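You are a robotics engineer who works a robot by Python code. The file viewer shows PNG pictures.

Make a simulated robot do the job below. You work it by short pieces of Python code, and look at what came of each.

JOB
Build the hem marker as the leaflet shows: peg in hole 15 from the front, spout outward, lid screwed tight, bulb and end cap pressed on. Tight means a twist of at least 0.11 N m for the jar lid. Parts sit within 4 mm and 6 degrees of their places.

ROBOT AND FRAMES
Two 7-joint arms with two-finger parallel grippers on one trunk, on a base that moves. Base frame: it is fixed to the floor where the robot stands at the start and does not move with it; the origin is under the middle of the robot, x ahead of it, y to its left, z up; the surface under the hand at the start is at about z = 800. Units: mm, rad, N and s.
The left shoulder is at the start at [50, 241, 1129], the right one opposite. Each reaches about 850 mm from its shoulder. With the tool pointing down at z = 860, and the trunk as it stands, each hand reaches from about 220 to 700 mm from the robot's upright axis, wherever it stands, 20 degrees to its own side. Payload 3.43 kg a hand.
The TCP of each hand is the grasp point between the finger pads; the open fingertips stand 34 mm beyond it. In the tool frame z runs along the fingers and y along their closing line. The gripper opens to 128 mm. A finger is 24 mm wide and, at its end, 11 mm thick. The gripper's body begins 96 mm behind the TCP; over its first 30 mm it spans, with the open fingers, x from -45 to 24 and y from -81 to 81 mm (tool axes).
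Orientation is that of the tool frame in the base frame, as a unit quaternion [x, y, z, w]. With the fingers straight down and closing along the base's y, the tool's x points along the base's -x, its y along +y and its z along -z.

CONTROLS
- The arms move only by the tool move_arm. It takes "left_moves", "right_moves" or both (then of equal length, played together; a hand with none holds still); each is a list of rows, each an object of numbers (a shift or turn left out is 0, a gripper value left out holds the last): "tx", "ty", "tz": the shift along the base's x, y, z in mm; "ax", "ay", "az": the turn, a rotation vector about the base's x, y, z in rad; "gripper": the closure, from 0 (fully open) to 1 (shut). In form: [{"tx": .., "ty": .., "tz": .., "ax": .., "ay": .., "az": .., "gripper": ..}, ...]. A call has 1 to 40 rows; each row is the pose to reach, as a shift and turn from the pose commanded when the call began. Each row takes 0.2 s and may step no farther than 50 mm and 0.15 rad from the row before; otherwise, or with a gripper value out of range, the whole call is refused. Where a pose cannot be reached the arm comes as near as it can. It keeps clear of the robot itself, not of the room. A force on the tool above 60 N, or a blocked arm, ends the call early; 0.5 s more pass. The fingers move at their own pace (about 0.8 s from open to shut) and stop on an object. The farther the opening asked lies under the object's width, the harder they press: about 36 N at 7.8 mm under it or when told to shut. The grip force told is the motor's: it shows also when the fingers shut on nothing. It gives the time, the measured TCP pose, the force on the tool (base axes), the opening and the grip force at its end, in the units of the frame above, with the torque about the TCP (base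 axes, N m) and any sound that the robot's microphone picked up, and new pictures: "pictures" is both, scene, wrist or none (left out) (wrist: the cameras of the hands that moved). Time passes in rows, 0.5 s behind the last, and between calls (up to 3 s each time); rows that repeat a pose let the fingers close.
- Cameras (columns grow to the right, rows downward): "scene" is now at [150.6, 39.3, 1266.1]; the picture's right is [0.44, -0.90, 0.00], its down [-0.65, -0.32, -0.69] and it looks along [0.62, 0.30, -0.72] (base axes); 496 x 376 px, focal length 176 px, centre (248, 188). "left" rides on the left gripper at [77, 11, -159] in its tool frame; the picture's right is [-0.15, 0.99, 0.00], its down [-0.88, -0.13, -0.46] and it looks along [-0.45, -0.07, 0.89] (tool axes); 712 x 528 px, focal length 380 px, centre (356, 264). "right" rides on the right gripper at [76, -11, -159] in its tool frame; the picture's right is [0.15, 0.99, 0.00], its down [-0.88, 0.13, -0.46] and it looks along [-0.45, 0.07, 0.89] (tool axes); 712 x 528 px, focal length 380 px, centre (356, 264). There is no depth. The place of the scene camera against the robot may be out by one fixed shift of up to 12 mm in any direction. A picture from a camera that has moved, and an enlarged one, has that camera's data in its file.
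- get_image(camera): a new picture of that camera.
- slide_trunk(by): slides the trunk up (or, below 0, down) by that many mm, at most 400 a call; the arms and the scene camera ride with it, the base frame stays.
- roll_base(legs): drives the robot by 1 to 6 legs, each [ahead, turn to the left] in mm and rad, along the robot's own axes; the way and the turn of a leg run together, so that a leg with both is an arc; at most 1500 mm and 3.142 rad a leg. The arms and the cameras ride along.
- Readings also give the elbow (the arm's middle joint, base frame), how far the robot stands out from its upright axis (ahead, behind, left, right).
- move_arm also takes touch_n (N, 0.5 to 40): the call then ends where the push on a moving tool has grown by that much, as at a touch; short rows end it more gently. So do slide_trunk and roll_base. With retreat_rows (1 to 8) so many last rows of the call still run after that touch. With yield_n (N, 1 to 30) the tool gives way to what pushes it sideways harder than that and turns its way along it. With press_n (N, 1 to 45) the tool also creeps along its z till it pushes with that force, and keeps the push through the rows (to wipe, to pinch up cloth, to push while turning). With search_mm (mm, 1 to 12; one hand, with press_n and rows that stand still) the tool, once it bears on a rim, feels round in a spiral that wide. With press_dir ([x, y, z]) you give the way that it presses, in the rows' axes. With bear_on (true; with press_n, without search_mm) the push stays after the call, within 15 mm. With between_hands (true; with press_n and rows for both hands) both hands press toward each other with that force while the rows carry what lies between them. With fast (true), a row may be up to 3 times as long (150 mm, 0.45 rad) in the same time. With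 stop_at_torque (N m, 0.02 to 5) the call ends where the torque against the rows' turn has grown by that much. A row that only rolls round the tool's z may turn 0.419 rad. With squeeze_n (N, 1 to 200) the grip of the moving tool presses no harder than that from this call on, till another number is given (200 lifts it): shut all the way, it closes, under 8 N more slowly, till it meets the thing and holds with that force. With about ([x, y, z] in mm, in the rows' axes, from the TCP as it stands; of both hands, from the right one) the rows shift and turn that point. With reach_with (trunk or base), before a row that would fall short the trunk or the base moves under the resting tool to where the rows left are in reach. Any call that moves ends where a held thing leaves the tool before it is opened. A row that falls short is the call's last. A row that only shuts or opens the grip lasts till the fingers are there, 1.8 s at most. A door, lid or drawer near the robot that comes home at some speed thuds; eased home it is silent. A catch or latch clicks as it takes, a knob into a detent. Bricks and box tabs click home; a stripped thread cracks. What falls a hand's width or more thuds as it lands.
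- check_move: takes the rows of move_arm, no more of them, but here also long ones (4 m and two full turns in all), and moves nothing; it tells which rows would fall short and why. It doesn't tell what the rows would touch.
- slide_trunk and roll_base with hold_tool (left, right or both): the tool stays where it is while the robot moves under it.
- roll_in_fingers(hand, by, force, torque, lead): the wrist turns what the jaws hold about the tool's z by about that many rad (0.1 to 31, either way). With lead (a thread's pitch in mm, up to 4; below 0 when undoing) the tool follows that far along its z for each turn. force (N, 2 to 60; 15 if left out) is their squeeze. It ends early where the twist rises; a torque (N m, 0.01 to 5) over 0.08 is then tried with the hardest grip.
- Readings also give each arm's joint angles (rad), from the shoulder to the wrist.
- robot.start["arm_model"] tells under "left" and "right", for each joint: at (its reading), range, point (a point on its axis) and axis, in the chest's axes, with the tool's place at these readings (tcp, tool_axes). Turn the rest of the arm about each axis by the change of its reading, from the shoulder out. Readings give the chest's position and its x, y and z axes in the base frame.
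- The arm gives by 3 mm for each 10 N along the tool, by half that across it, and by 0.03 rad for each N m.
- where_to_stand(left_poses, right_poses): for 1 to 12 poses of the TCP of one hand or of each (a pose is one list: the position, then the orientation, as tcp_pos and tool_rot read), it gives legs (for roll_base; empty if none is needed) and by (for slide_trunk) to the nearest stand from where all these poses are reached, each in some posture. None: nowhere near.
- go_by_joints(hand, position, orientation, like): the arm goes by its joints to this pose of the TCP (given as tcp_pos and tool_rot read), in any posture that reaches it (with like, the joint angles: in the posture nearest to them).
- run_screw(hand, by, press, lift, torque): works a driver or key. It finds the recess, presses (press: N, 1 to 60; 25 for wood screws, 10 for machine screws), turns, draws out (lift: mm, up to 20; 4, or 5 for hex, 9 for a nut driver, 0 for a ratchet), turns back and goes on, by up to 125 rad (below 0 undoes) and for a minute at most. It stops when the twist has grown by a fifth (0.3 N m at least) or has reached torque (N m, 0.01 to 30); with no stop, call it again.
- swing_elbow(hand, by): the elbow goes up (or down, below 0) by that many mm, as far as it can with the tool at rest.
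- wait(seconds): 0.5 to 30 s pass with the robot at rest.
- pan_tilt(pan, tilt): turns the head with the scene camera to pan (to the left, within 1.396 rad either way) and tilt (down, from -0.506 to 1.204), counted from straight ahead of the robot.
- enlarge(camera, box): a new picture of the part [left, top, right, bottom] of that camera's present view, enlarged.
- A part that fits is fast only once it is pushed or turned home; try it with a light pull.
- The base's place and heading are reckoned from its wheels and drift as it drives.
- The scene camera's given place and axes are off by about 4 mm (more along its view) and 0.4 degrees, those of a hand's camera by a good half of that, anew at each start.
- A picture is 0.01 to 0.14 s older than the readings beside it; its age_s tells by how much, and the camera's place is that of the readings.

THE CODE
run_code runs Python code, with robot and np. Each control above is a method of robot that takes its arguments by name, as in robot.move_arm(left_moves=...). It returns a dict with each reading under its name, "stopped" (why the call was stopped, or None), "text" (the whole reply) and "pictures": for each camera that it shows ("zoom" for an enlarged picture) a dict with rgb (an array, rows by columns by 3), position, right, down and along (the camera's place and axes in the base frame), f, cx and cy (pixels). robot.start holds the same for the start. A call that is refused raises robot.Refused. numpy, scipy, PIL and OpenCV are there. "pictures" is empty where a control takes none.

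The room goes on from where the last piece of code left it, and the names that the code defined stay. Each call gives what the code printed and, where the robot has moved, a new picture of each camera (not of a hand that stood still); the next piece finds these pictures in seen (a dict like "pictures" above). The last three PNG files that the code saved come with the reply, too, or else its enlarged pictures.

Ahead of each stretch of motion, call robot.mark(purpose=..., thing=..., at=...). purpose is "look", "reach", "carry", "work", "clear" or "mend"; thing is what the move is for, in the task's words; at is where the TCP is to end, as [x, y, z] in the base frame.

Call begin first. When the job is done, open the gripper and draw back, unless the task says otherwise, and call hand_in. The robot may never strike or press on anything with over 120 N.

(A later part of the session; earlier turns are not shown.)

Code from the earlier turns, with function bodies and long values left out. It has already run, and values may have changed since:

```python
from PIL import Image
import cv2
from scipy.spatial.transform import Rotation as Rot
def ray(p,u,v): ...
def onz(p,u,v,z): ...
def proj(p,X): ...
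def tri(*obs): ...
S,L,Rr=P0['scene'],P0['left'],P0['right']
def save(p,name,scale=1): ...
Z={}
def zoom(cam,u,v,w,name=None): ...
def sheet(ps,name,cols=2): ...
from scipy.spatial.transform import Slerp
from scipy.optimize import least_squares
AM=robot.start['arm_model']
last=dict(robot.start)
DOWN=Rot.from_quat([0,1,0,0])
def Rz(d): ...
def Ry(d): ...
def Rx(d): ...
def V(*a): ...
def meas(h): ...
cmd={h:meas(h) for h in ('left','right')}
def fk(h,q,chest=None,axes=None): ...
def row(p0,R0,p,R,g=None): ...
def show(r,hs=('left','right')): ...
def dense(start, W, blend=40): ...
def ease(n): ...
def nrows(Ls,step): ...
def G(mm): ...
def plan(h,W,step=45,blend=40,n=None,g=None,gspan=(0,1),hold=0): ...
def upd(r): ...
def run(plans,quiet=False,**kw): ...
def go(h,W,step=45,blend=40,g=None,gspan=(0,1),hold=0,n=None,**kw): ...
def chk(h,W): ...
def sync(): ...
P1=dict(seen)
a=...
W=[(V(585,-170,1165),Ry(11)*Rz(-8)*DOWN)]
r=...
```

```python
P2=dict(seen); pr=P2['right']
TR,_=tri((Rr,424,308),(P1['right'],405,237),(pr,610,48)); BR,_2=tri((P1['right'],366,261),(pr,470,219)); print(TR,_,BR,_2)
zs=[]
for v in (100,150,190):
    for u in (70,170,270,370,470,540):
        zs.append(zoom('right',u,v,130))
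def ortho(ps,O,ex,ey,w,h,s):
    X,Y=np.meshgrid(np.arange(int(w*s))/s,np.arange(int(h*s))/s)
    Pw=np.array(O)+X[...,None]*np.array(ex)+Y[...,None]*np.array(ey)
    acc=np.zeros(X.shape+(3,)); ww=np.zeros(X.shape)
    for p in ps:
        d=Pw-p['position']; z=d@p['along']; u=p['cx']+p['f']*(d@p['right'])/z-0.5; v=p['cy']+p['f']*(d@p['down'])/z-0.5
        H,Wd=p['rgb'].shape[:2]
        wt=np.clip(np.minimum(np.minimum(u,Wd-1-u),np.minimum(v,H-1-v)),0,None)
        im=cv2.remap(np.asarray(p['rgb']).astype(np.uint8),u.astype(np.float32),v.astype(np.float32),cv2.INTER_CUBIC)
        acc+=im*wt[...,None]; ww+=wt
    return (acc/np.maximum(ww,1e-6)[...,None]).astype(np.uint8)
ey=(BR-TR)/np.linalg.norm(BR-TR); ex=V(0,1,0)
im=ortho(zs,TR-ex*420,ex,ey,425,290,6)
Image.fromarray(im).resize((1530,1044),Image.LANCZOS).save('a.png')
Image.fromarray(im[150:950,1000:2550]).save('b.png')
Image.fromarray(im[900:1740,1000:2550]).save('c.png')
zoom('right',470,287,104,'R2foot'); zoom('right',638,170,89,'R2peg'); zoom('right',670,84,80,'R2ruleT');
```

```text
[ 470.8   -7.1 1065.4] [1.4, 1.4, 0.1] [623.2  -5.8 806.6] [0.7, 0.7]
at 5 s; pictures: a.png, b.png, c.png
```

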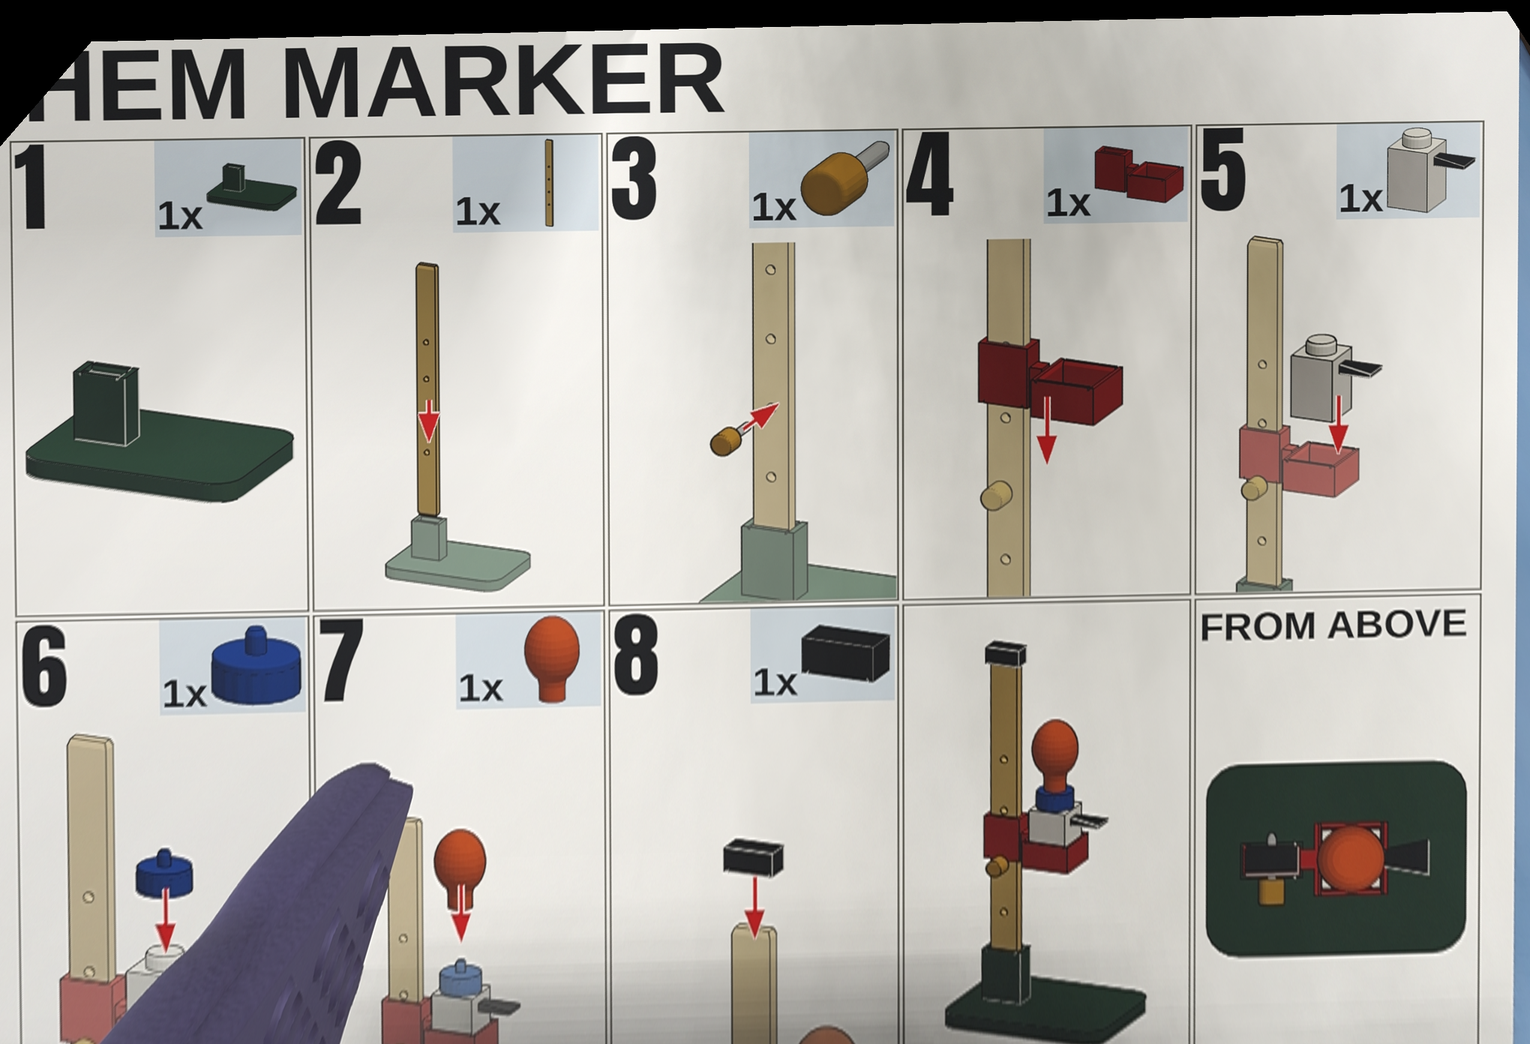

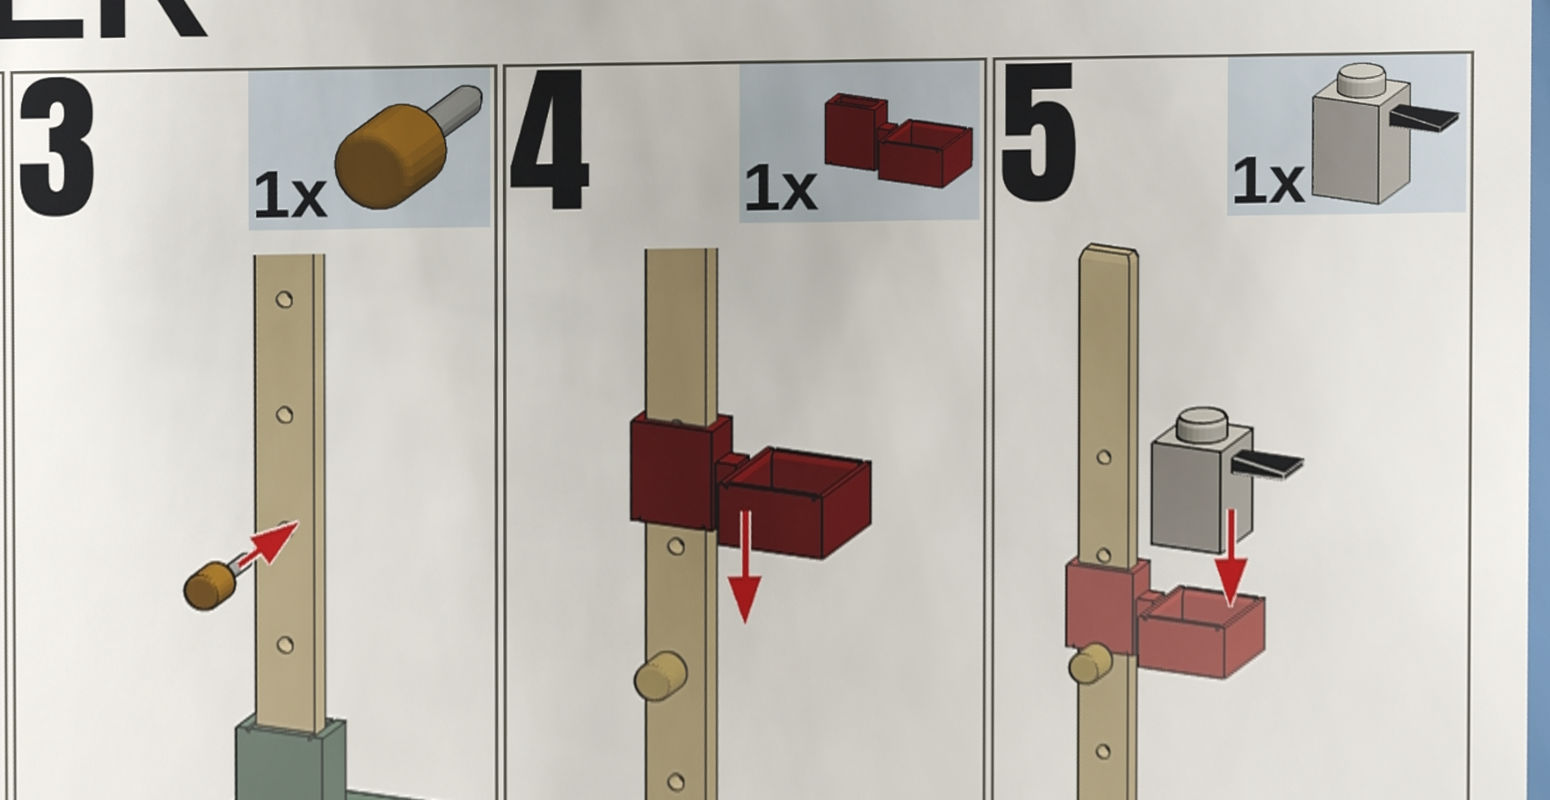

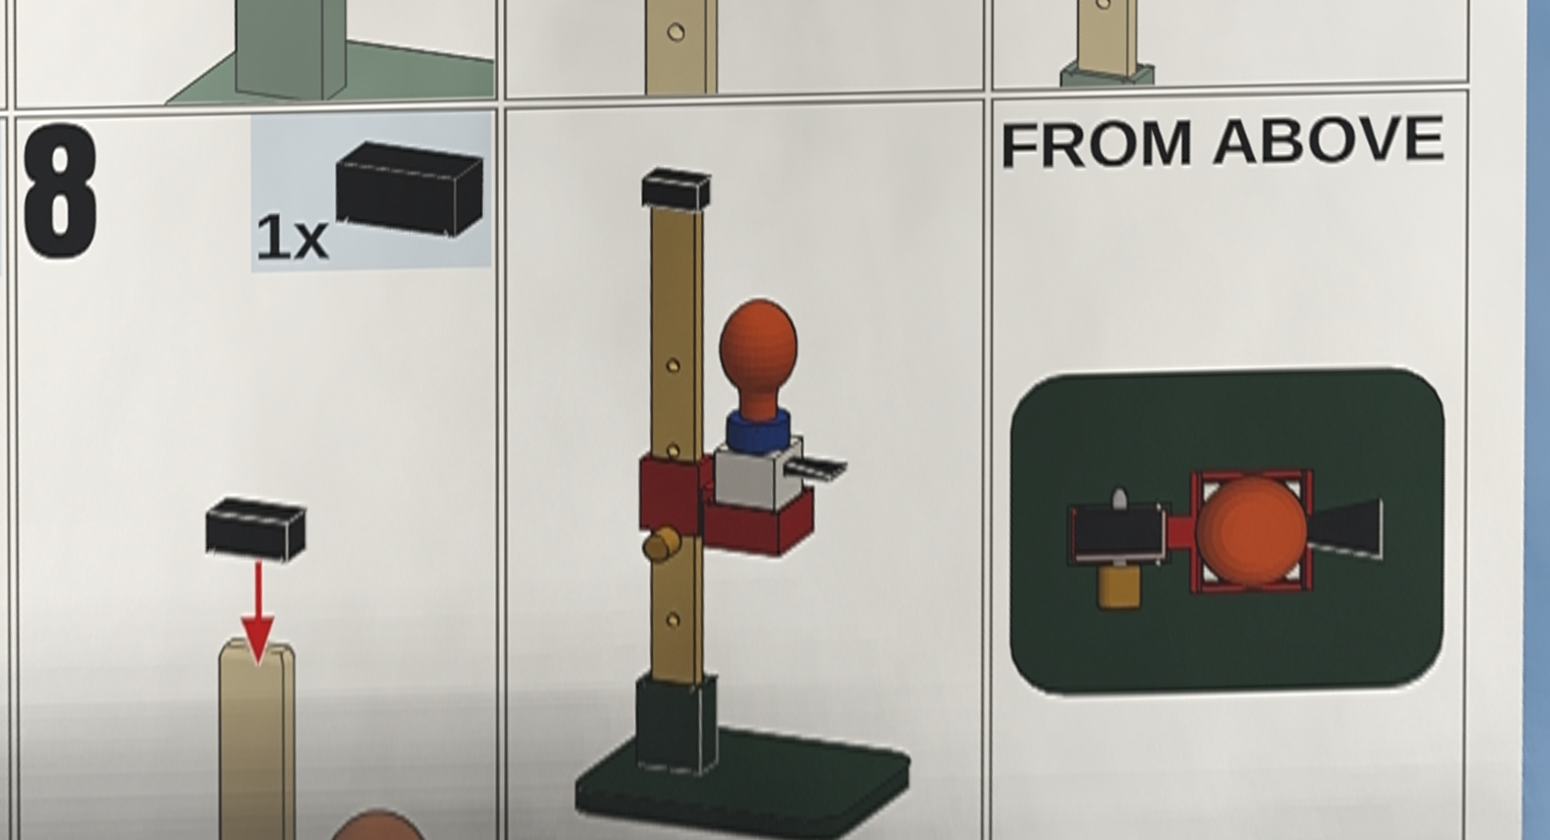

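```python
print('h25',tri((Z['L0ruleT'],594,234),(Z['R1ruleT'],451,282)))
print('h20',tri((Z['L0ruleM'],239,282),(Z['R1ruleT'],639,304)))
for a,b in zip([(441,138),(522,181),(433,310),(351,268),(281,235),(464,329),(361,478),(181,387),(444,52),(290,180)],[(565,155),(600,210),(459,298),(424,245),(323,204),(407,326),(241,432),(155,313),(455,89),(267,163)]):
    print('slider',tri((Z['L0car'],*a),(Z['R1car'],*b)))
print('spout',tri((Z['L0jar'],286,466),(Z['R1jar'],172,426)),tri((Z['L0jar'],407,475),(Z['R1jar'],258,465)))
print('neck',tri((Z['L0jar'],322,216),(Z['R1jar'],445,234)))
for z in (812,816,820,824):
    h=[onz(Z['L0ruleT'],594,234,z),onz(Z['L0ruleM'],239,282,z),onz(Z['L0ruleM'],489,239,z),onz(Z['L0ruleB'],173,297,z)]
    print(z,h[0],h[3],np.linalg.norm(h[0]-h[3]))
sheet([Z['R2foot'],Z['R2peg'],Z['R2ruleT'],Z['L1peg']],'a.png')
sheet([Z['L1ruleT'],Z['L1ruleB'],Z['L1lid'],Z['L1car']],'b.png')
print('table far edge',onz(pr,700,385,803),'near',onz(L,300,68,803),onz(P1['right'],500,42,803), 'right end',onz(pr,80,0,803),onz(pr,122,245,803))
```

```text
h25 (array([443.3, 316.2, 823. ]), [2.5, 2.5])
h20 (array([441.7, 365.8, 823.2]), [2.5, 2.5])
slider (array([503.7, 356.4, 853.9]), [2.4, 2.4])
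slider (array([515.5, 371. , 854. ]), [2.5, 2.5])
slider (array([542.1, 348.8, 854.2]), [2.3, 2.3])
slider (array([529.8, 333.9, 854.6]), [2.4, 2.4])
slider (array([528.9, 318.3, 838.2]), [2.4, 2.4])
slider (array([557.2, 353. , 838.2]), [2.4, 2.4])
slider (array([591.8, 324.7, 838.4]), [2.3, 2.3])
slider (array([562.8, 289.8, 838.2]), [2.4, 2.4])
slider (array([503.4, 356.4, 812.8]), [2.4, 2.4])
slider (array([528.7, 318.4, 813.3]), [2.4, 2.4])
spout (array([403.3, 282.5, 855. ]), [2.4, 2.4]) (array([408.1, 303.8, 855.4]), [2.6, 2.6])
neck (array([359.3, 304. , 875. ]), [2.6, 2.6])
812 [444.178 314.018 812.   ] [439.349 466.353 812.   ] 152.4118370177501
816 [442.928 314.72  816.   ] [438.142 465.688 816.   ] 151.043687672887
820 [441.678 315.423 820.   ] [436.935 465.023 820.   ] 149.67553832802386
824 [440.427 316.126 824.   ] [435.728 464.359 824.   ] 148.3073889831608
table far edge [892.035 397.876 803.   ] near [294.277 333.045 803.   ] [304.236 109.544 803.   ] right end [ 362.714 -503.218  803.   ] [ 666.812 -500.169  803.   ]
at 5 s; pictures: a.png, b.png
```

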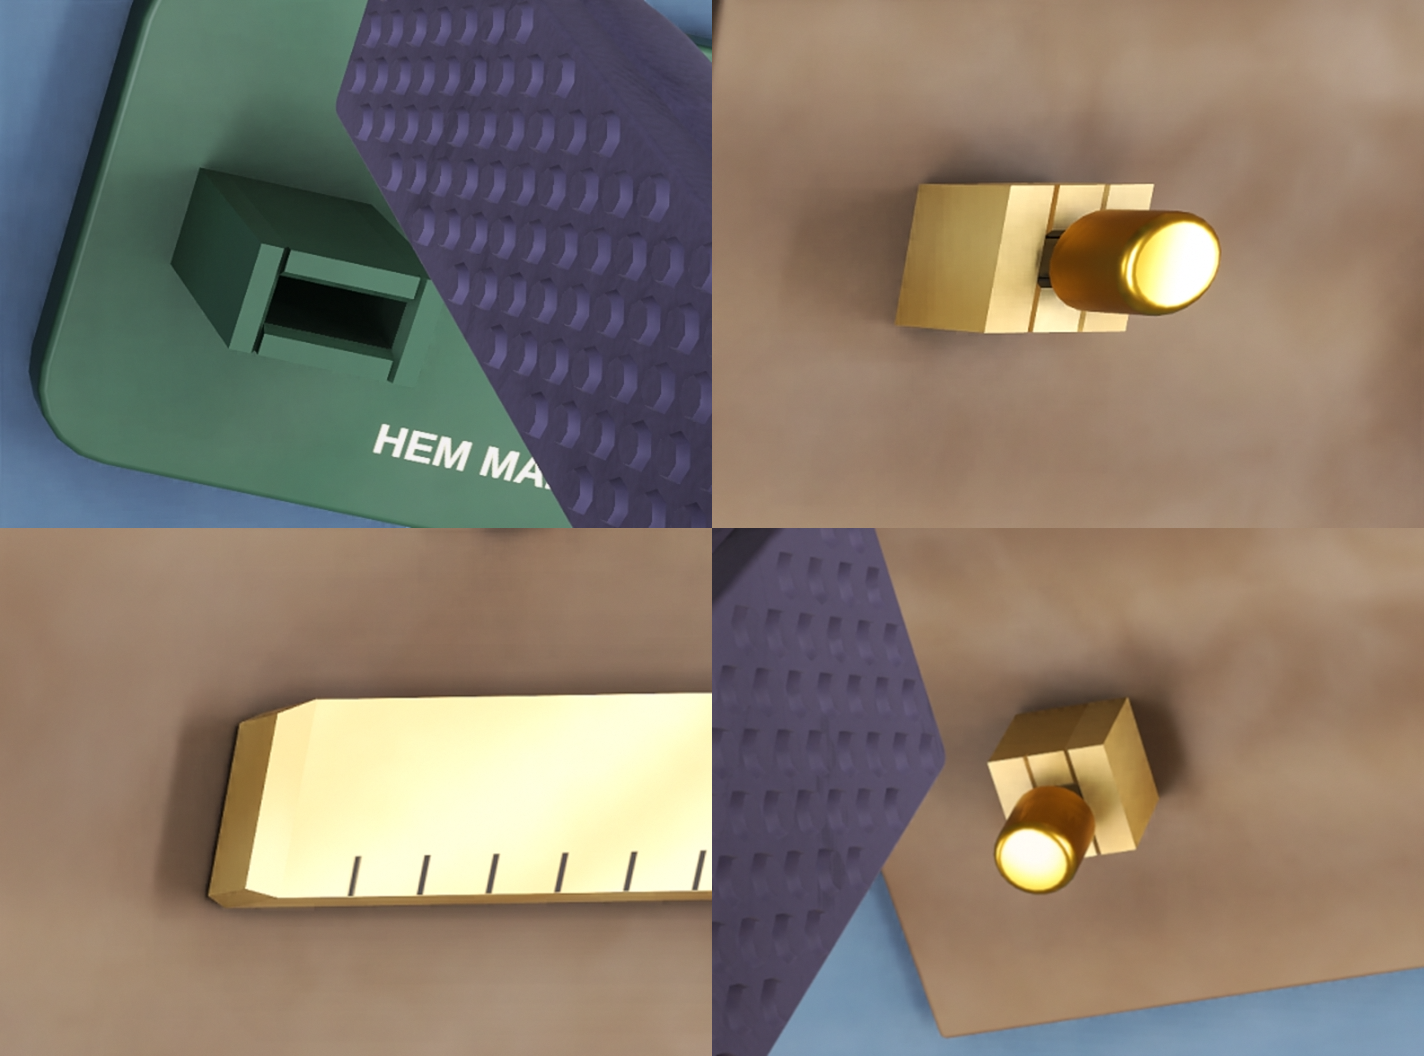

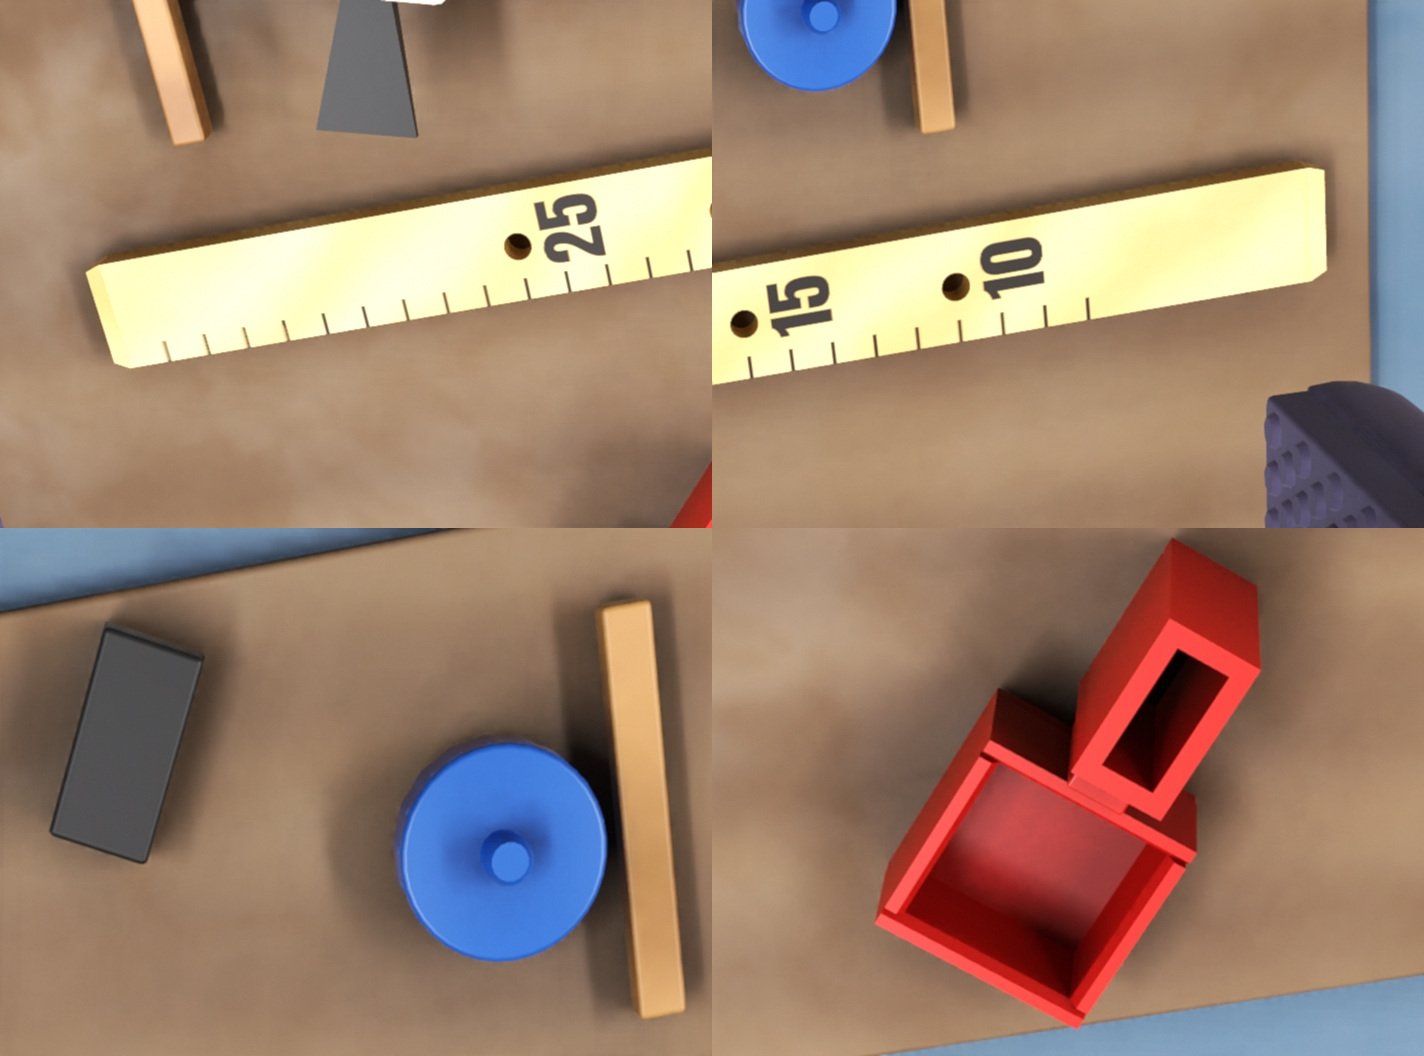

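```python
def tag(p,cam):
    p['cam']=cam
    if cam!='scene': p['tool']=meas(cam); p['open']=last[cam+'_opening']
    return p
a=[tag(zoom('left',222,240,89,'Lf0a'),'left'),tag(zoom('left',490,205,89,'Lf0b'),'left'),tag(zoom('right',222,210,89,'Rf0a'),'right'),tag(zoom('right',486,245,89,'Rf0b'),'right')]
sheet(a,'a.png')
for p in (a[0],a[2]):
    t,R=p['tool']; Ri=R.inv()
    print(Ri.apply(p['position']-t),Ri.apply(p['right']),Ri.apply(p['down']),Ri.apply(p['along']))
for p in a:
    t,R=p['tool']
    print([proj(p,t+R.apply([x,y,34])).round(0) for y in (-64,64) for x in (-12,12)], p['f'],p['cx'],p['cy'])
```

```text
[  76.6   10.  -157.3] [-0.145  0.99  -0.002] [-0.881 -0.13  -0.455] [-0.451 -0.065  0.89 ]
[  78.005  -12.651 -157.728] [ 0.148  0.989 -0.002] [-0.881  0.131 -0.454] [-0.449  0.069  0.891]
[array([569., 463.]), array([472., 149.]), array([2398.,  220.]), array([2398., -122.])] 3041.6 1428.0 456.0
[array([-1575.,   743.]), array([-1672.,   429.]), array([254., 500.]), array([254., 158.])] 3041.6 -716.0 736.0
[array([482., 485.]), array([485., 146.]), array([2299.,  728.]), array([2398.,  417.])] 3041.6 1428.0 696.0
[array([-1630.,   205.]), array([-1627.,  -134.]), array([187., 448.]), array([286., 137.])] 3041.6 -684.0 416.0
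at 5 s; pictures: a.png
```

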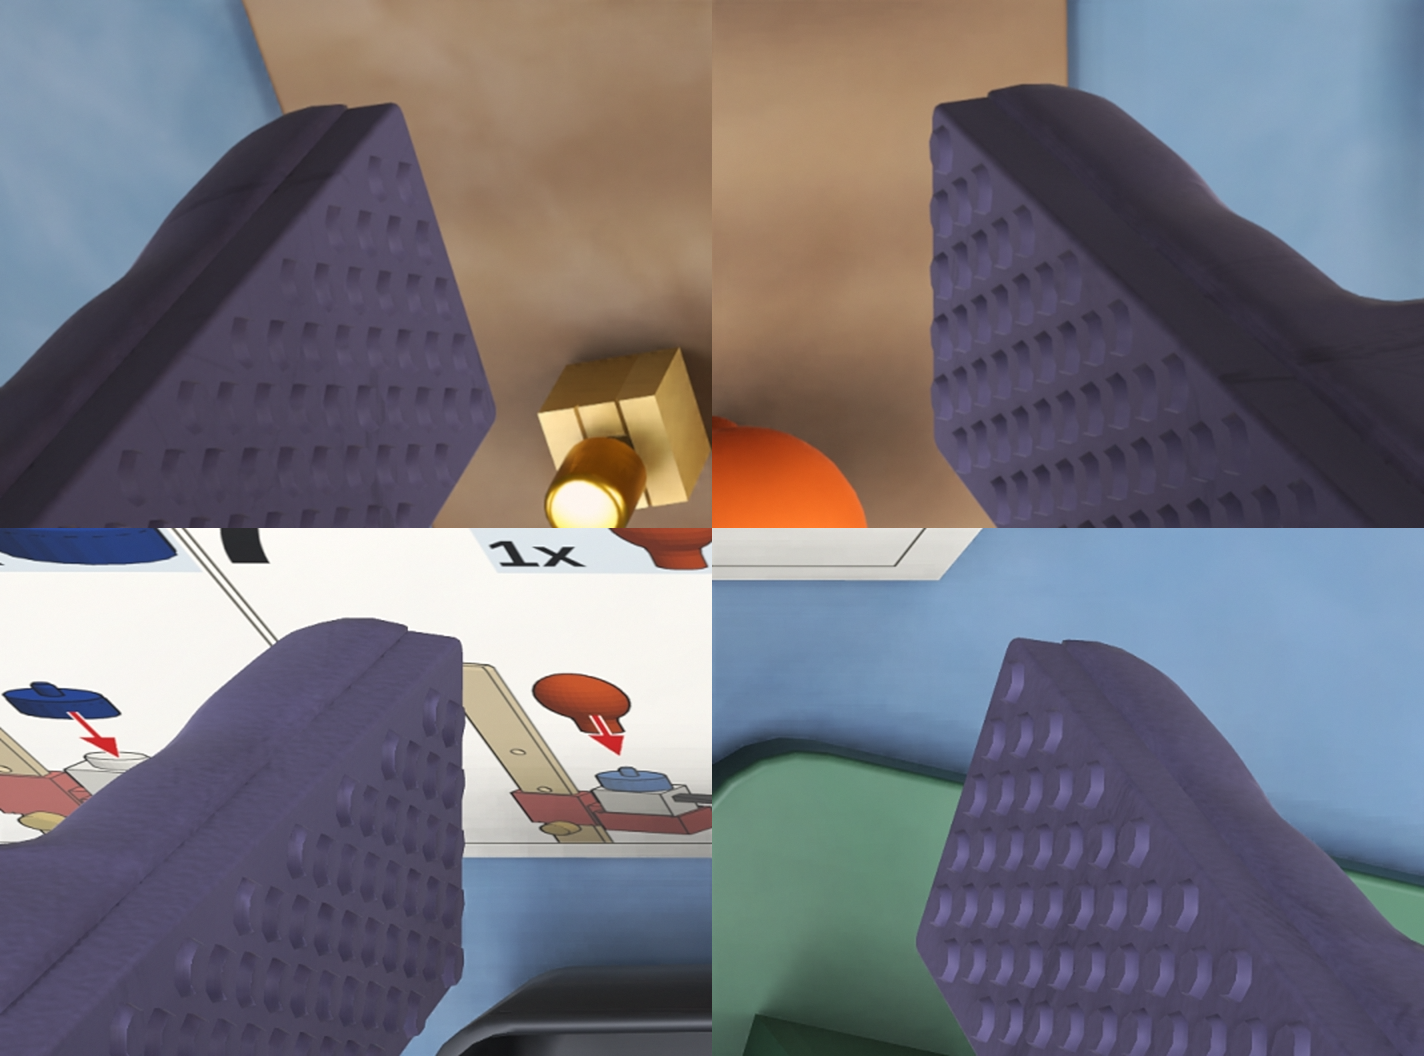

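```python
from scipy.sparse import lil_matrix
def camR(p):
    M=np.array([p['right'],p['down'],p['along']]).T; u,s,vt=np.linalg.svd(M); return u@vt
def nomR(sg):
    a=0.1455*sg; b=0.4717
    r=V(-np.sin(a),np.cos(a),0); al=V(-np.sin(b)*np.cos(a),-np.sin(b)*np.sin(a),np.cos(b)); return np.array([r,np.cross(al,r),al]).T
MN={'left':(V(76.7,11.1,-158.6),nomR(1)),'right':(V(76.4,-11.3,-158.6),nomR(-1))}
VIEWS={}; OBS=[]; FIN=[]
def addview(n,cam,p,tool=None,stand=0): VIEWS[n]=dict(cam=cam,pos=np.array(p['position'],float),R=camR(p),tool=tool,stand=stand)
def nrm(p,u,v): return V((u-p['cx'])/p['f'],(v-p['cy'])/p['f'])
def ob(view,p,sig=0.0008,**pts):
    for k,(u,v) in pts.items(): OBS.append((view,k,nrm(p,u,v),sig))
st=robot.start
addview('L0','left',L,(V(*st['left_tcp_pos']),DOWN)); addview('R0','right',Rr,(V(*st['right_tcp_pos']),DOWN))
addview('L1','left',P1['left'],(V(382.2,380.6,1198.6),DOWN)); addview('R1','right',P1['right'],(V(438.4,-50.6,1183.0),DOWN))
addview('R2','right',pr,meas('right'))
for n,v in VIEWS.items():
    t,R=v['tool']; print(n,R.inv().apply(v['pos']-t),(Rot.from_matrix(MN[v['cam']][1]).inv()*R.inv()*Rot.from_matrix(v['R'])).as_rotvec()*1000)
nm=['s0','s1','s2','s3','c0','c1','c2','c3','sb0','cb0']
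ob('L0',Z['L0car'],**dict(zip(nm,[(441,138),(522,181),(433,310),(351,268),(281,235),(464,329),(361,478),(181,387),(444,52),(290,180)])))
ob('R1',Z['R1car'],**dict(zip(nm,[(565,155),(600,210),(459,298),(424,245),(323,204),(407,326),(241,432),(155,313),(455,89),(267,163)])))
ob('L1',Z['L1car'],**dict(zip(nm,[(458,91),(548,140),(451,292),(358,245),(276,212),(484,325),(369,500),(164,389),(461,10),(286,160)])))
ob('L0',Z['L0peg'],b0=(256,229),b1=(394,208),b2=(434,327),bb1=(429,142),bb2=(467,256),knob=(305,352))
ob('L1',Z['L1peg'],b0=(276,234),b1=(392,216),b2=(424,321),bb1=(416,169),bb2=(447,270),knob=(321,330))
ob('R2',Z['R2peg'],b0=(299,185),b1=(442,184),b2=(413,330),knob=(464,263))
ob('R1',Z['R1foot'],k0=(177,301),k3=(151,360),kb0=(184,204),kb3=(160,260))
ob('R2',Z['R2foot'],k0=(262,243),k3=(231,349),kb0=(202,168),kb3=(171,264))
ob('L0',Z['L0ruleT'],h25=(594,234),rt0=(81,264),rf1=(136,375)); ob('L0',Z['L0ruleM'],h20=(239,282),h15=(489,239)); ob('L0',Z['L0ruleB'],h10=(173,297),rb0=(618,160),rb1=(618,278))
ob('L1',Z['L1ruleT'],h25=(518,246),rt0=(86,271),rt1=(114,363),rf0=(105,261),rf1=(131,368)); ob('L1',Z['L1ruleB'],h15=(32,324),h10=(244,287),rb0=(612,170),rb1=(614,271))
ob('R1',Z['R1ruleT'],h25=(451,282),h20=(639,304),rt0=(72,184),rt1=(42,275)); ob('R2',Z['R2ruleT'],rt0=(278,184),rt1=(245,361),rf0=(316,172),rf1=(279,370))
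ob('L0',Z['L0jar'],sp0=(286,466),sp1=(407,475),neck=(322,216)); ob('R1',Z['R1jar'],sp0=(172,426),sp1=(258,465),neck=(445,234))
for cam,p,sg,pts in [('left',Z['Lf0a'],-1,[(399,102),(497,413)]),('left',Z['Lf0b'],1,[(223,103),(223,440)]),('right',Z['Rf0a'],-1,[(462,110),(461,451)]),('right',Z['Rf0b'],1,[(301,109),(203,417)])]:
    for sx,(u,v) in zip((1,-1),pts): FIN.append((cam,sx,sg,128.0,nrm(p,u,v)))
def rv(w): return cv2.Rodrigues(np.asarray(w,float))[0]
CAL={'left':np.zeros(6),'right':np.zeros(6),'scene':np.zeros(6)}
def toolest(cam,pos,R,tool):
    Rt=R@MN[cam][1].T
    if tool is not None: Rt=Rot.concatenate([Rot.from_matrix(Rt),tool[1]]).mean().as_matrix()
    t=pos-Rt@MN[cam][0]
    if tool is not None: t=0.4*t+0.6*tool[0]
    return t,Rt
EXTRA=[lambda X:(np.linalg.norm(X['h25']-X['h10'])-150)/0.3]
PTS={}; STAND={0:np.zeros(3)}
def BA(verbose=True):
    global PTS,FP
    vn=list(VIEWS); cnt={}
    for v,k,_,_ in OBS: cnt.setdefault(k,set()).add(v)
    pn=[k for k in cnt if len(cnt[k])>1]; O=[o for o in OBS if o[1] in pn]
    sn=sorted({v['stand'] for v in VIEWS.values()}-{0})
    T={n:(toolest(v['cam'],v['pos'],v['R'],v['tool']) if v['cam']!='scene' else (v['pos'],v['R'])) for n,v in VIEWS.items()}
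    X0=[]
    for k in pn:
        if k in PTS: X0.append(PTS[k]); continue
        A=np.zeros((3,3));b=np.zeros(3)
        for v,kk,uv,_ in O:
            if kk==k:
                d=VIEWS[v]['R']@V(*uv,1); d/=np.linalg.norm(d); M=np.eye(3)-np.outer(d,d); A+=M;b+=M@VIEWS[v]['pos']
        X0.append(np.linalg.solve(A,b))
    o1=21; o2=o1+3*len(sn); o3=o2+6*len(vn)
    x0=np.concatenate([CAL['left'],CAL['right'],CAL['scene'],[12,0.9,34]]+[STAND.get(s,np.zeros(3)) for s in sn]+[np.zeros(6*len(vn)),np.ravel(X0)])
    def res(x,full=False):
        C={'left':x[:6],'right':x[6:12],'scene':x[12:18]}; fp=x[18:21]; X=dict(zip(pn,x[o3:].reshape(-1,3))); dv=x[o2:o3].reshape(-1,6)
        Sd={0:np.zeros(3)}; Sd.update(zip(sn,x[o1:o2].reshape(-1,3)))
        M={c:(MN[c][0]+C[c][:3],MN[c][1]@rv(C[c][3:]/1000)) for c in MN}; M['scene']=(C['scene'][:3],rv(C['scene'][3:]/1000))
        cams={}
        for n,d in zip(vn,dv):
            t,R=T[n]; R=rv(d[3:]/1000)@R; t=t+d[:3]; m=M[VIEWS[n]['cam']]; s=Sd[VIEWS[n]['stand']]; Q=rv([0,0,s[2]/1000]); c0=V(700,100,0)
            cams[n]=(Q@(t+R@m[0]-c0)+c0+V(s[0],s[1],0),Q@R@m[1])
        r=[]
        for v,k,uv,sg in O:
            d=cams[v][1].T@(X[k]-cams[v][0]); r.append((d[:2]/d[2]-uv)/sg)
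        for cam,sx,sg,op,uv in FIN:
            d=M[cam][1].T@(V(sx*fp[0],sg*(op/2+fp[1]),fp[2])-M[cam][0]); r.append((d[:2]/d[2]-uv)/0.001)
        if full: return r,X,C,fp,Sd,dv
        for c in MN: r.append(C[c]/V(2.5,2.5,2.5,4.5,4.5,4.5))
        r.append(C['scene']/V(8,8,10,7,7,7)); r.append((fp-V(12,0.9,34))/V(0.5,0.4,0.7))
        r.append((dv/V(.5,.5,.5,1,1,1)).ravel()); r.append(x[o1:o2]/200)
        for e in EXTRA: r.append(np.atleast_1d(e(X)))
        return np.concatenate(r)
    s=least_squares(res,x0,loss='soft_l1',f_scale=2,max_nfev=30)
    r,PTS,C,FP,Sd,dv=res(s.x,True); CAL.update(C); STAND.update(Sd)
    for n,d in zip(vn,dv): VIEWS[n]['d']=d
    if verbose:
        print('cost',s.cost,'n',len(r)*2,'CAL',CAL,'finger',FP,'stands',STAND)
        print('big',[(o[0],o[1],x.round(1)) for o,x in zip(O,r) if np.abs(x).max()>2.5],'fin',np.abs(r[len(O):]).max())
        print({n:d.round(1) for n,d in zip(vn,dv)})
BA()
for k,v in PTS.items(): print(k,v.round(1))
```

```text
L0 [  77.2   12.3 -158.7] [-0.002 -1.168 -1.372]
R0 [  76.6  -12.2 -157.8] [-0.412  0.299 -0.187]
L1 [  76.3   11.5 -158. ] [-0.881 -2.1    1.209]
R1 [  78.5  -10.5 -158.8] [-0.495  0.57   0.407]
R2 [  78.005  -12.651 -157.728] [ 0.513  3.537 -1.577]
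cost 12.392487784799608 n 186 CAL {'left': array([-4.576,  1.331,  0.72 ,  1.138,  3.63 ,  1.106]), 'right': array([-0.608, -0.22 ,  0.551,  0.982,  0.793, -2.076]), 'scene': array([ 0.,  0.,  0., -0.,  0.,  0.])} finger [11.78   1.062 34.021] stands {0: array([0., 0., 0.])}
big [] fin 1.328960751587324
{'L0': array([ 0.3,  0. ,  0.1,  0. , -0.3, -0.5]), 'R0': array([ 0., -0.,  0., -0.,  0., -0.]), 'L1': array([-0.3,  0.1, -0.1,  0.1,  0.4,  0.4]), 'R1': array([ 0.2, -0.2, -0.1, -0.6, -0.6,  0.4]), 'R2': array([-0.3,  0. ,  0.1,  0.4,  0.6, -0.1])}
s0 [507.4 358.5 850.3]
s1 [519.1 373.1 850.6]
s2 [546.1 351.1 850.6]
s3 [533.8 336.  851.1]
c0 [532.7 320.2 834.4]
c1 [561.2 355.1 834.7]
c2 [596.  326.9 834.7]
c3 [566.8 291.8 834.2]
sb0 [507.3 358.7 808.6]
cb0 [532.8 320.4 809.1]
b0 [541.4 188.4 830.9]
b1 [540.9 211.7 830.8]
b2 [564.  212.  831.1]
bb1 [542. 211. 807.]
bb2 [565.  211.4 807.1]
knob [552.3 200.2 853.7]
k0 [700.7 -34.2 865.5]
k3 [722.9 -38.5 864.5]
kb0 [700.9 -33.9 815.8]
kb3 [723.2 -38.3 813.9]
h25 [447.  318.3 818.3]
rt0 [438.  214.3 817.4]
rf1 [462.7 219.  819. ]
h20 [445.3 368.1 818.7]
h15 [445.2 418.4 814.5]
h10 [442.8 468.3 817.7]
rb0 [429.5 555.1 813.4]
rb1 [452.5 555.3 814.9]
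rt1 [461.1 215.  817.5]
rf0 [436.3 219.5 817.3]
sp0 [406.8 284.1 850.5]
sp1 [411.5 305.5 850.9]
neck [362.5 305.6 870.4]
at 5 s; pictures: none, as the robot has not moved
```

```python
def pose(p,R): return [float(x) for x in p]+[float(x) for x in R.as_quat()]
def frame(z,x):
    z=np.array(z,float); z/=np.linalg.norm(z); x=np.array(x,float); x-=z*(x@z); x/=np.linalg.norm(x); return Rot.from_matrix(np.array([x,np.cross(z,x),z]).T)
UP=V(0,0,1); fdir=V(0.982,-0.19,0); rdir=V(0.19,0.982,0); SO=V(715.7,-16.4,815.5)
r=robot.where_to_stand(left_poses=[pose((449,240,844),Rz(-88.5)*DOWN)],right_poses=[pose((552,200,874),Rz(30)*DOWN)]); print(r['text'])
r=robot.where_to_stand(left_poses=[pose((740,240,874),DOWN)],right_poses=[pose((740,-240,1100),DOWN)]); print(r['text'])
r=robot.where_to_stand(left_poses=[pose(SO+30*fdir+315*UP,frame(-fdir,-UP))],right_poses=[pose(SO+60*fdir+137*UP,frame(-fdir,-UP))]); print(r['text'])
r=robot.where_to_stand(left_poses=[pose(SO+30*fdir+90*UP,frame(-fdir,UP))],right_poses=[pose((370,437,845),Rz(90)*DOWN),pose(SO+49*rdir+240*UP,Rz(80)*DOWN)]); print(r['text'])
p=zoom('left',120,40,200); save(p,'a.png')
im=Image.fromarray(L['rgb'].astype(np.uint8)).crop((0,0,300,100)).resize((1200,400),Image.LANCZOS); im.save('b.png')
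```

```text
legs: [[0.0, -1.571], [-150.0, 0.0], [0.0, 1.833]]
by: -100.0
legs: [[0.0, 0.066], [1127.5, 0.0], [0.0, -0.066]]
by: 0.0
legs: [[1200.0, 0.0]]
by: 0.0
legs: [[0.0, 0.197], [1147.3, 0.0], [0.0, -1.768]]
by: -200.0
at 5 s; pictures: scene, a.png, b.png
```

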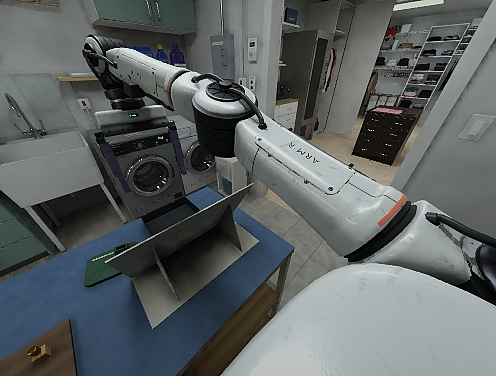

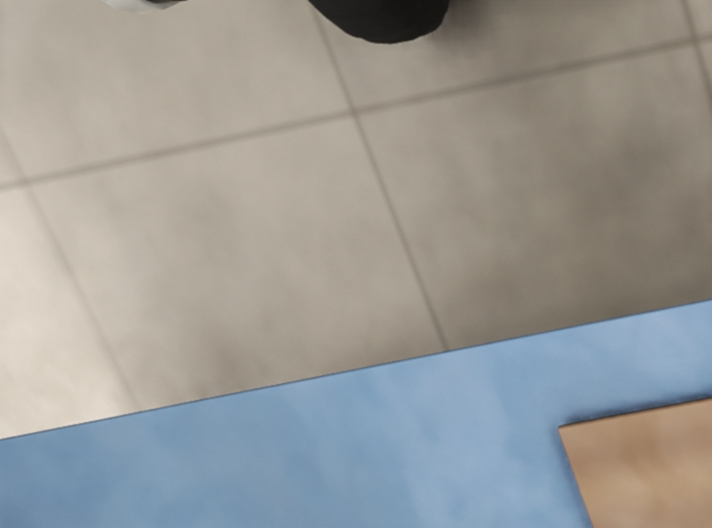

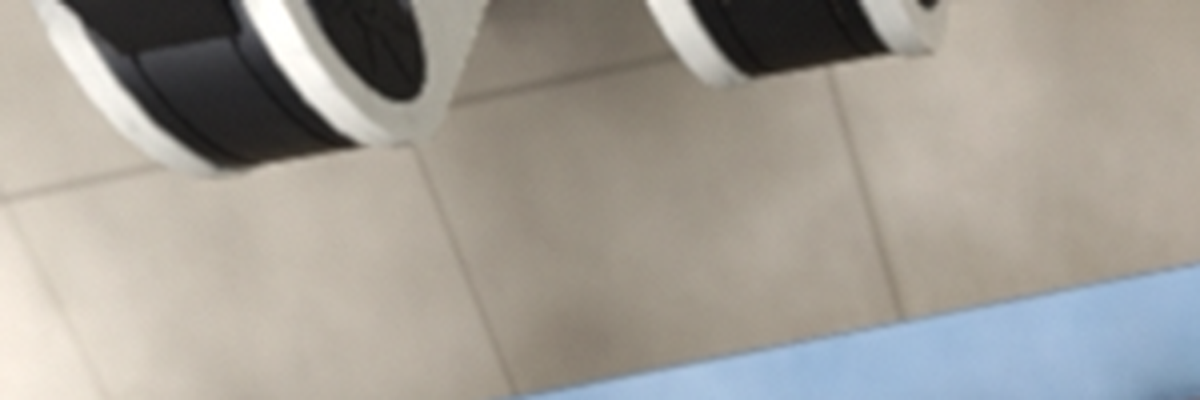

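```python
def ik(h,p,R,q0,chest=(0,0,1229),head=0,w=0.02):
    rg=np.array(AM[h]['range']); mid=rg.mean(1); half=(rg[:,1]-rg[:,0])/2; Rm=R.as_matrix(); ax=Rz(head).as_matrix().T
    def res(q):
        t,M,_=fk(h,q,chest,ax)
        return np.concatenate([(t-p)/10,cv2.Rodrigues(M@Rm.T)[0].ravel()*30,w*((q-mid)/half)**3*3,w*(q-q0)])
    q0=np.clip(q0,rg[:,0]+1e-3,rg[:,1]-1e-3)
    s=least_squares(res,q0,bounds=(rg[:,0],rg[:,1]),max_nfev=60)
    return s.x,np.linalg.norm(s.fun[:6])*10,np.minimum(s.x-rg[:,0],rg[:,1]-s.x).min(),fk(h,s.x,chest,ax)[2][3]
def sim(h,W,q0=None,start=None,chest=(0,0,1229),head=0,pr_=True):
    q=np.array(last[h+'_joint angles'] if q0 is None else q0,float); ax=Rz(head).as_matrix().T
    t,M,_=fk(h,q,chest,ax); cur=(t,Rot.from_matrix(M))
    for w in W:
        f,s=dense(cur,[w],0); n=int(s[-1]/70)+1; worst=0; mm=9; dq=0
        for x in np.linspace(0,s[-1],n+1)[1:]:
            qn,e,m,el=ik(h,*f(x),q,chest,head); worst=max(worst,e); mm=min(mm,m); dq=max(dq,np.abs(qn-q).max()); q=qn
        cur=(np.array(w[0],float),w[1])
        if pr_: print(np.round(w[0]),q.round(2),'err %.1f margin %.2f/%.2f dq %.2f'%(worst,mm,m,dq),'elbow',el.round())
    return q
X_=V(1,0,0);Y_=V(0,1,0)
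print('left cam down'); Wl=[(V(449,250,1000),Rz(-88.5)*DOWN),(V(449,250,844),Rz(-88.5)*DOWN),(V(449,250,1150),Rz(-60)*DOWN),(V(620,30,1200),frame(X_,-UP)),(V(620,30,1120),frame(X_,-UP))]
sim('left',Wl); chk('left',Wl)
print('left cam up'); Wl=[(V(449,250,1000),Rz(91.5)*DOWN),(V(449,250,844),Rz(91.5)*DOWN),(V(449,250,1150),Rz(91)*DOWN),(V(620,30,1200),frame(X_,UP)),(V(620,30,1120),frame(X_,UP))]
sim('left',Wl); chk('left',Wl)
for nm_,xx in (('down',-UP),('right',-Y_),('up',UP)):
    print('right cam',nm_); Wr=[(V(540,0,1150),Rz(40)*DOWN),(V(540,0,874),Rz(60)*DOWN),(V(480,-100,1100),Rz(60)*DOWN),(V(590,30,952),frame(X_,xx))]
    sim('right',Wr); chk('right',Wr)
```

```text
left cam down
[ 449.  250. 1000.] [-0.95  2.39  0.77  1.85  1.93 -1.14 -0.71] err 0.0 margin 0.18/0.18 dq 0.15 elbow [ 251.  443. 1354.]
[449. 250. 844.] [-1.15  2.57  0.47  1.8   1.84 -0.66 -0.65] err 18.7 margin 0.00/0.00 dq 0.18 elbow [ 299.  402. 1320.]
[ 449.  250. 1150.] [-0.71  2.4   0.89  1.72  2.16 -1.48 -0.31] err 0.0 margin 0.04/0.16 dq 0.18 elbow [ 216.  439. 1403.]
[ 620.   30. 1200.] [-1.15  2.57  1.12  2.08  0.15 -1.25  1.93] err 76.7 margin 0.00/0.00 dq 0.44 elbow [ 300.  395. 1331.]
[ 620.   30. 1120.] [-1.15  2.57  0.93  2.1   0.03 -1.21  2.09] err 103.1 margin 0.00/0.00 dq 0.09 elbow [ 300.  396. 1327.]
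left hand would fall short: row 2, 4, 5 (row 2: joint 1, 2 at its end (1 is at the shoulder); short by 23.0 mm and 0.0 rad; another posture of the arm reaches the last pose; with reach_with the robot looks for a place from which the rows are in reach)
left cam up
[ 449.  250. 1000.] [-0.83  2.51  0.57  1.85  2.09 -1.    2.36] err 0.0 margin 0.05/0.05 dq 0.31 elbow [ 251.  415. 1391.]
[449. 250. 844.] [-1.15  2.57  0.47  1.8   1.84 -0.66  2.49] err 18.7 margin 0.00/0.00 dq 0.15 elbow [ 299.  402. 1320.]
[ 449.  250. 1150.] [-0.61  2.47  0.73  1.72  2.26 -1.39  2.26] err 0.0 margin 0.00/0.09 dq 0.16 elbow [ 206.  422. 1427.]
[ 620.   30. 1200.] [-1.15  2.57  0.86  2.06  2.86  1.22  2.22] err 109.1 margin 0.00/0.00 dq 0.63 elbow [ 300.  397. 1326.]
[ 620.   30. 1120.] [-1.15  2.57  0.76  2.08  2.86  1.2   2.3 ] err 117.4 margin 0.00/0.00 dq 0.06 elbow [ 300.  398. 1324.]
left hand would fall short: row 2, 4, 5 (row 2: joint 1, 2 at its end (1 is at the shoulder); short by 23.0 mm and 0.0 rad; another posture of the arm reaches the last pose; with reach_with the robot looks for a place from which the rows are in reach)
right cam down
[ 540.    0. 1150.] [ 1.93 -0.01 -1.67  0.89 -1.23  1.72 -2.94] err 0.0 margin 0.06/0.06 dq 0.26 elbow [ 341. -220. 1336.]
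[540.   0. 874.] [ 1.51  0.07 -1.89  1.18 -1.57  1.23 -3.  ] err 32.9 margin 0.00/0.00 dq 0.25 elbow [ 360. -245. 1204.]
[ 480. -100. 1100.] [ 1.58  0.42 -1.24  1.58 -1.57  1.9  -3.  ] err 23.4 margin 0.00/0.00 dq 0.21 elbow [ 341. -350. 1238.]
[590.  30. 952.] [ 1.55 -0.31 -2.57  1.4  -2.86  1.59 -0.6 ] err 10.1 margin 0.00/0.00 dq 0.62 elbow [ 341. -135. 1206.]
right hand would fall short: row 2, 3, 4 (row 2: joint 7 at its end (1 is at the shoulder); short by 133.0 mm and 0.175 rad; another posture of the arm reaches the last pose; with reach_with the robot looks for a place from which the rows are in reach)
right cam right
[ 540.    0. 1150.] [ 1.93 -0.01 -1.67  0.89 -1.23  1.72 -2.94] err 0.0 margin 0.06/0.06 dq 0.26 elbow [ 341. -220. 1336.]
[540.   0. 874.] [ 1.51  0.07 -1.89  1.18 -1.57  1.23 -3.  ] err 32.9 margin 0.00/0.00 dq 0.25 elbow [ 360. -245. 1204.]
[ 480. -100. 1100.] [ 1.58  0.42 -1.24  1.58 -1.57  1.9  -3.  ] err 23.4 margin 0.00/0.00 dq 0.21 elbow [ 341. -350. 1238.]
[590.  30. 952.] [ 1.55 -0.31 -2.57  1.4  -2.86  1.59 -2.17] err 10.1 margin 0.00/0.00 dq 0.33 elbow [ 341. -135. 1206.]
right hand would fall short: row 2, 3, 4 (row 2: joint 7 at its end (1 is at the shoulder); short by 133.0 mm and 0.175 rad; another posture of the arm reaches the last pose; with reach_with the robot looks for a place from which the rows are in reach)
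right cam up
[ 540.    0. 1150.] [ 1.93 -0.01 -1.67  0.89 -1.23  1.72 -2.94] err 0.0 margin 0.06/0.06 dq 0.26 elbow [ 341. -220. 1336.]
[540.   0. 874.] [ 1.51  0.07 -1.89  1.18 -1.57  1.23 -3.  ] err 32.9 margin 0.00/0.00 dq 0.25 elbow [ 360. -245. 1204.]
[ 480. -100. 1100.] [ 1.58  0.42 -1.24  1.58 -1.57  1.9  -3.  ] err 23.4 margin 0.00/0.00 dq 0.21 elbow [ 341. -350. 1238.]
[590.  30. 952.] [ 2.02 -0.4  -2.57  1.97 -2.55  1.58 -3.  ] err 180.6 margin 0.00/0.00 dq 0.25 elbow [ 311. -110. 1335.]
right hand would fall short: row 2, 3, 4 (row 2: joint 7 at its end (1 is at the shoulder); short by 133.0 mm and 0.175 rad; another posture of the arm reaches the last pose; with reach_with the robot looks for a place from which the rows are in reach)
at 5 s; pictures: scene
```

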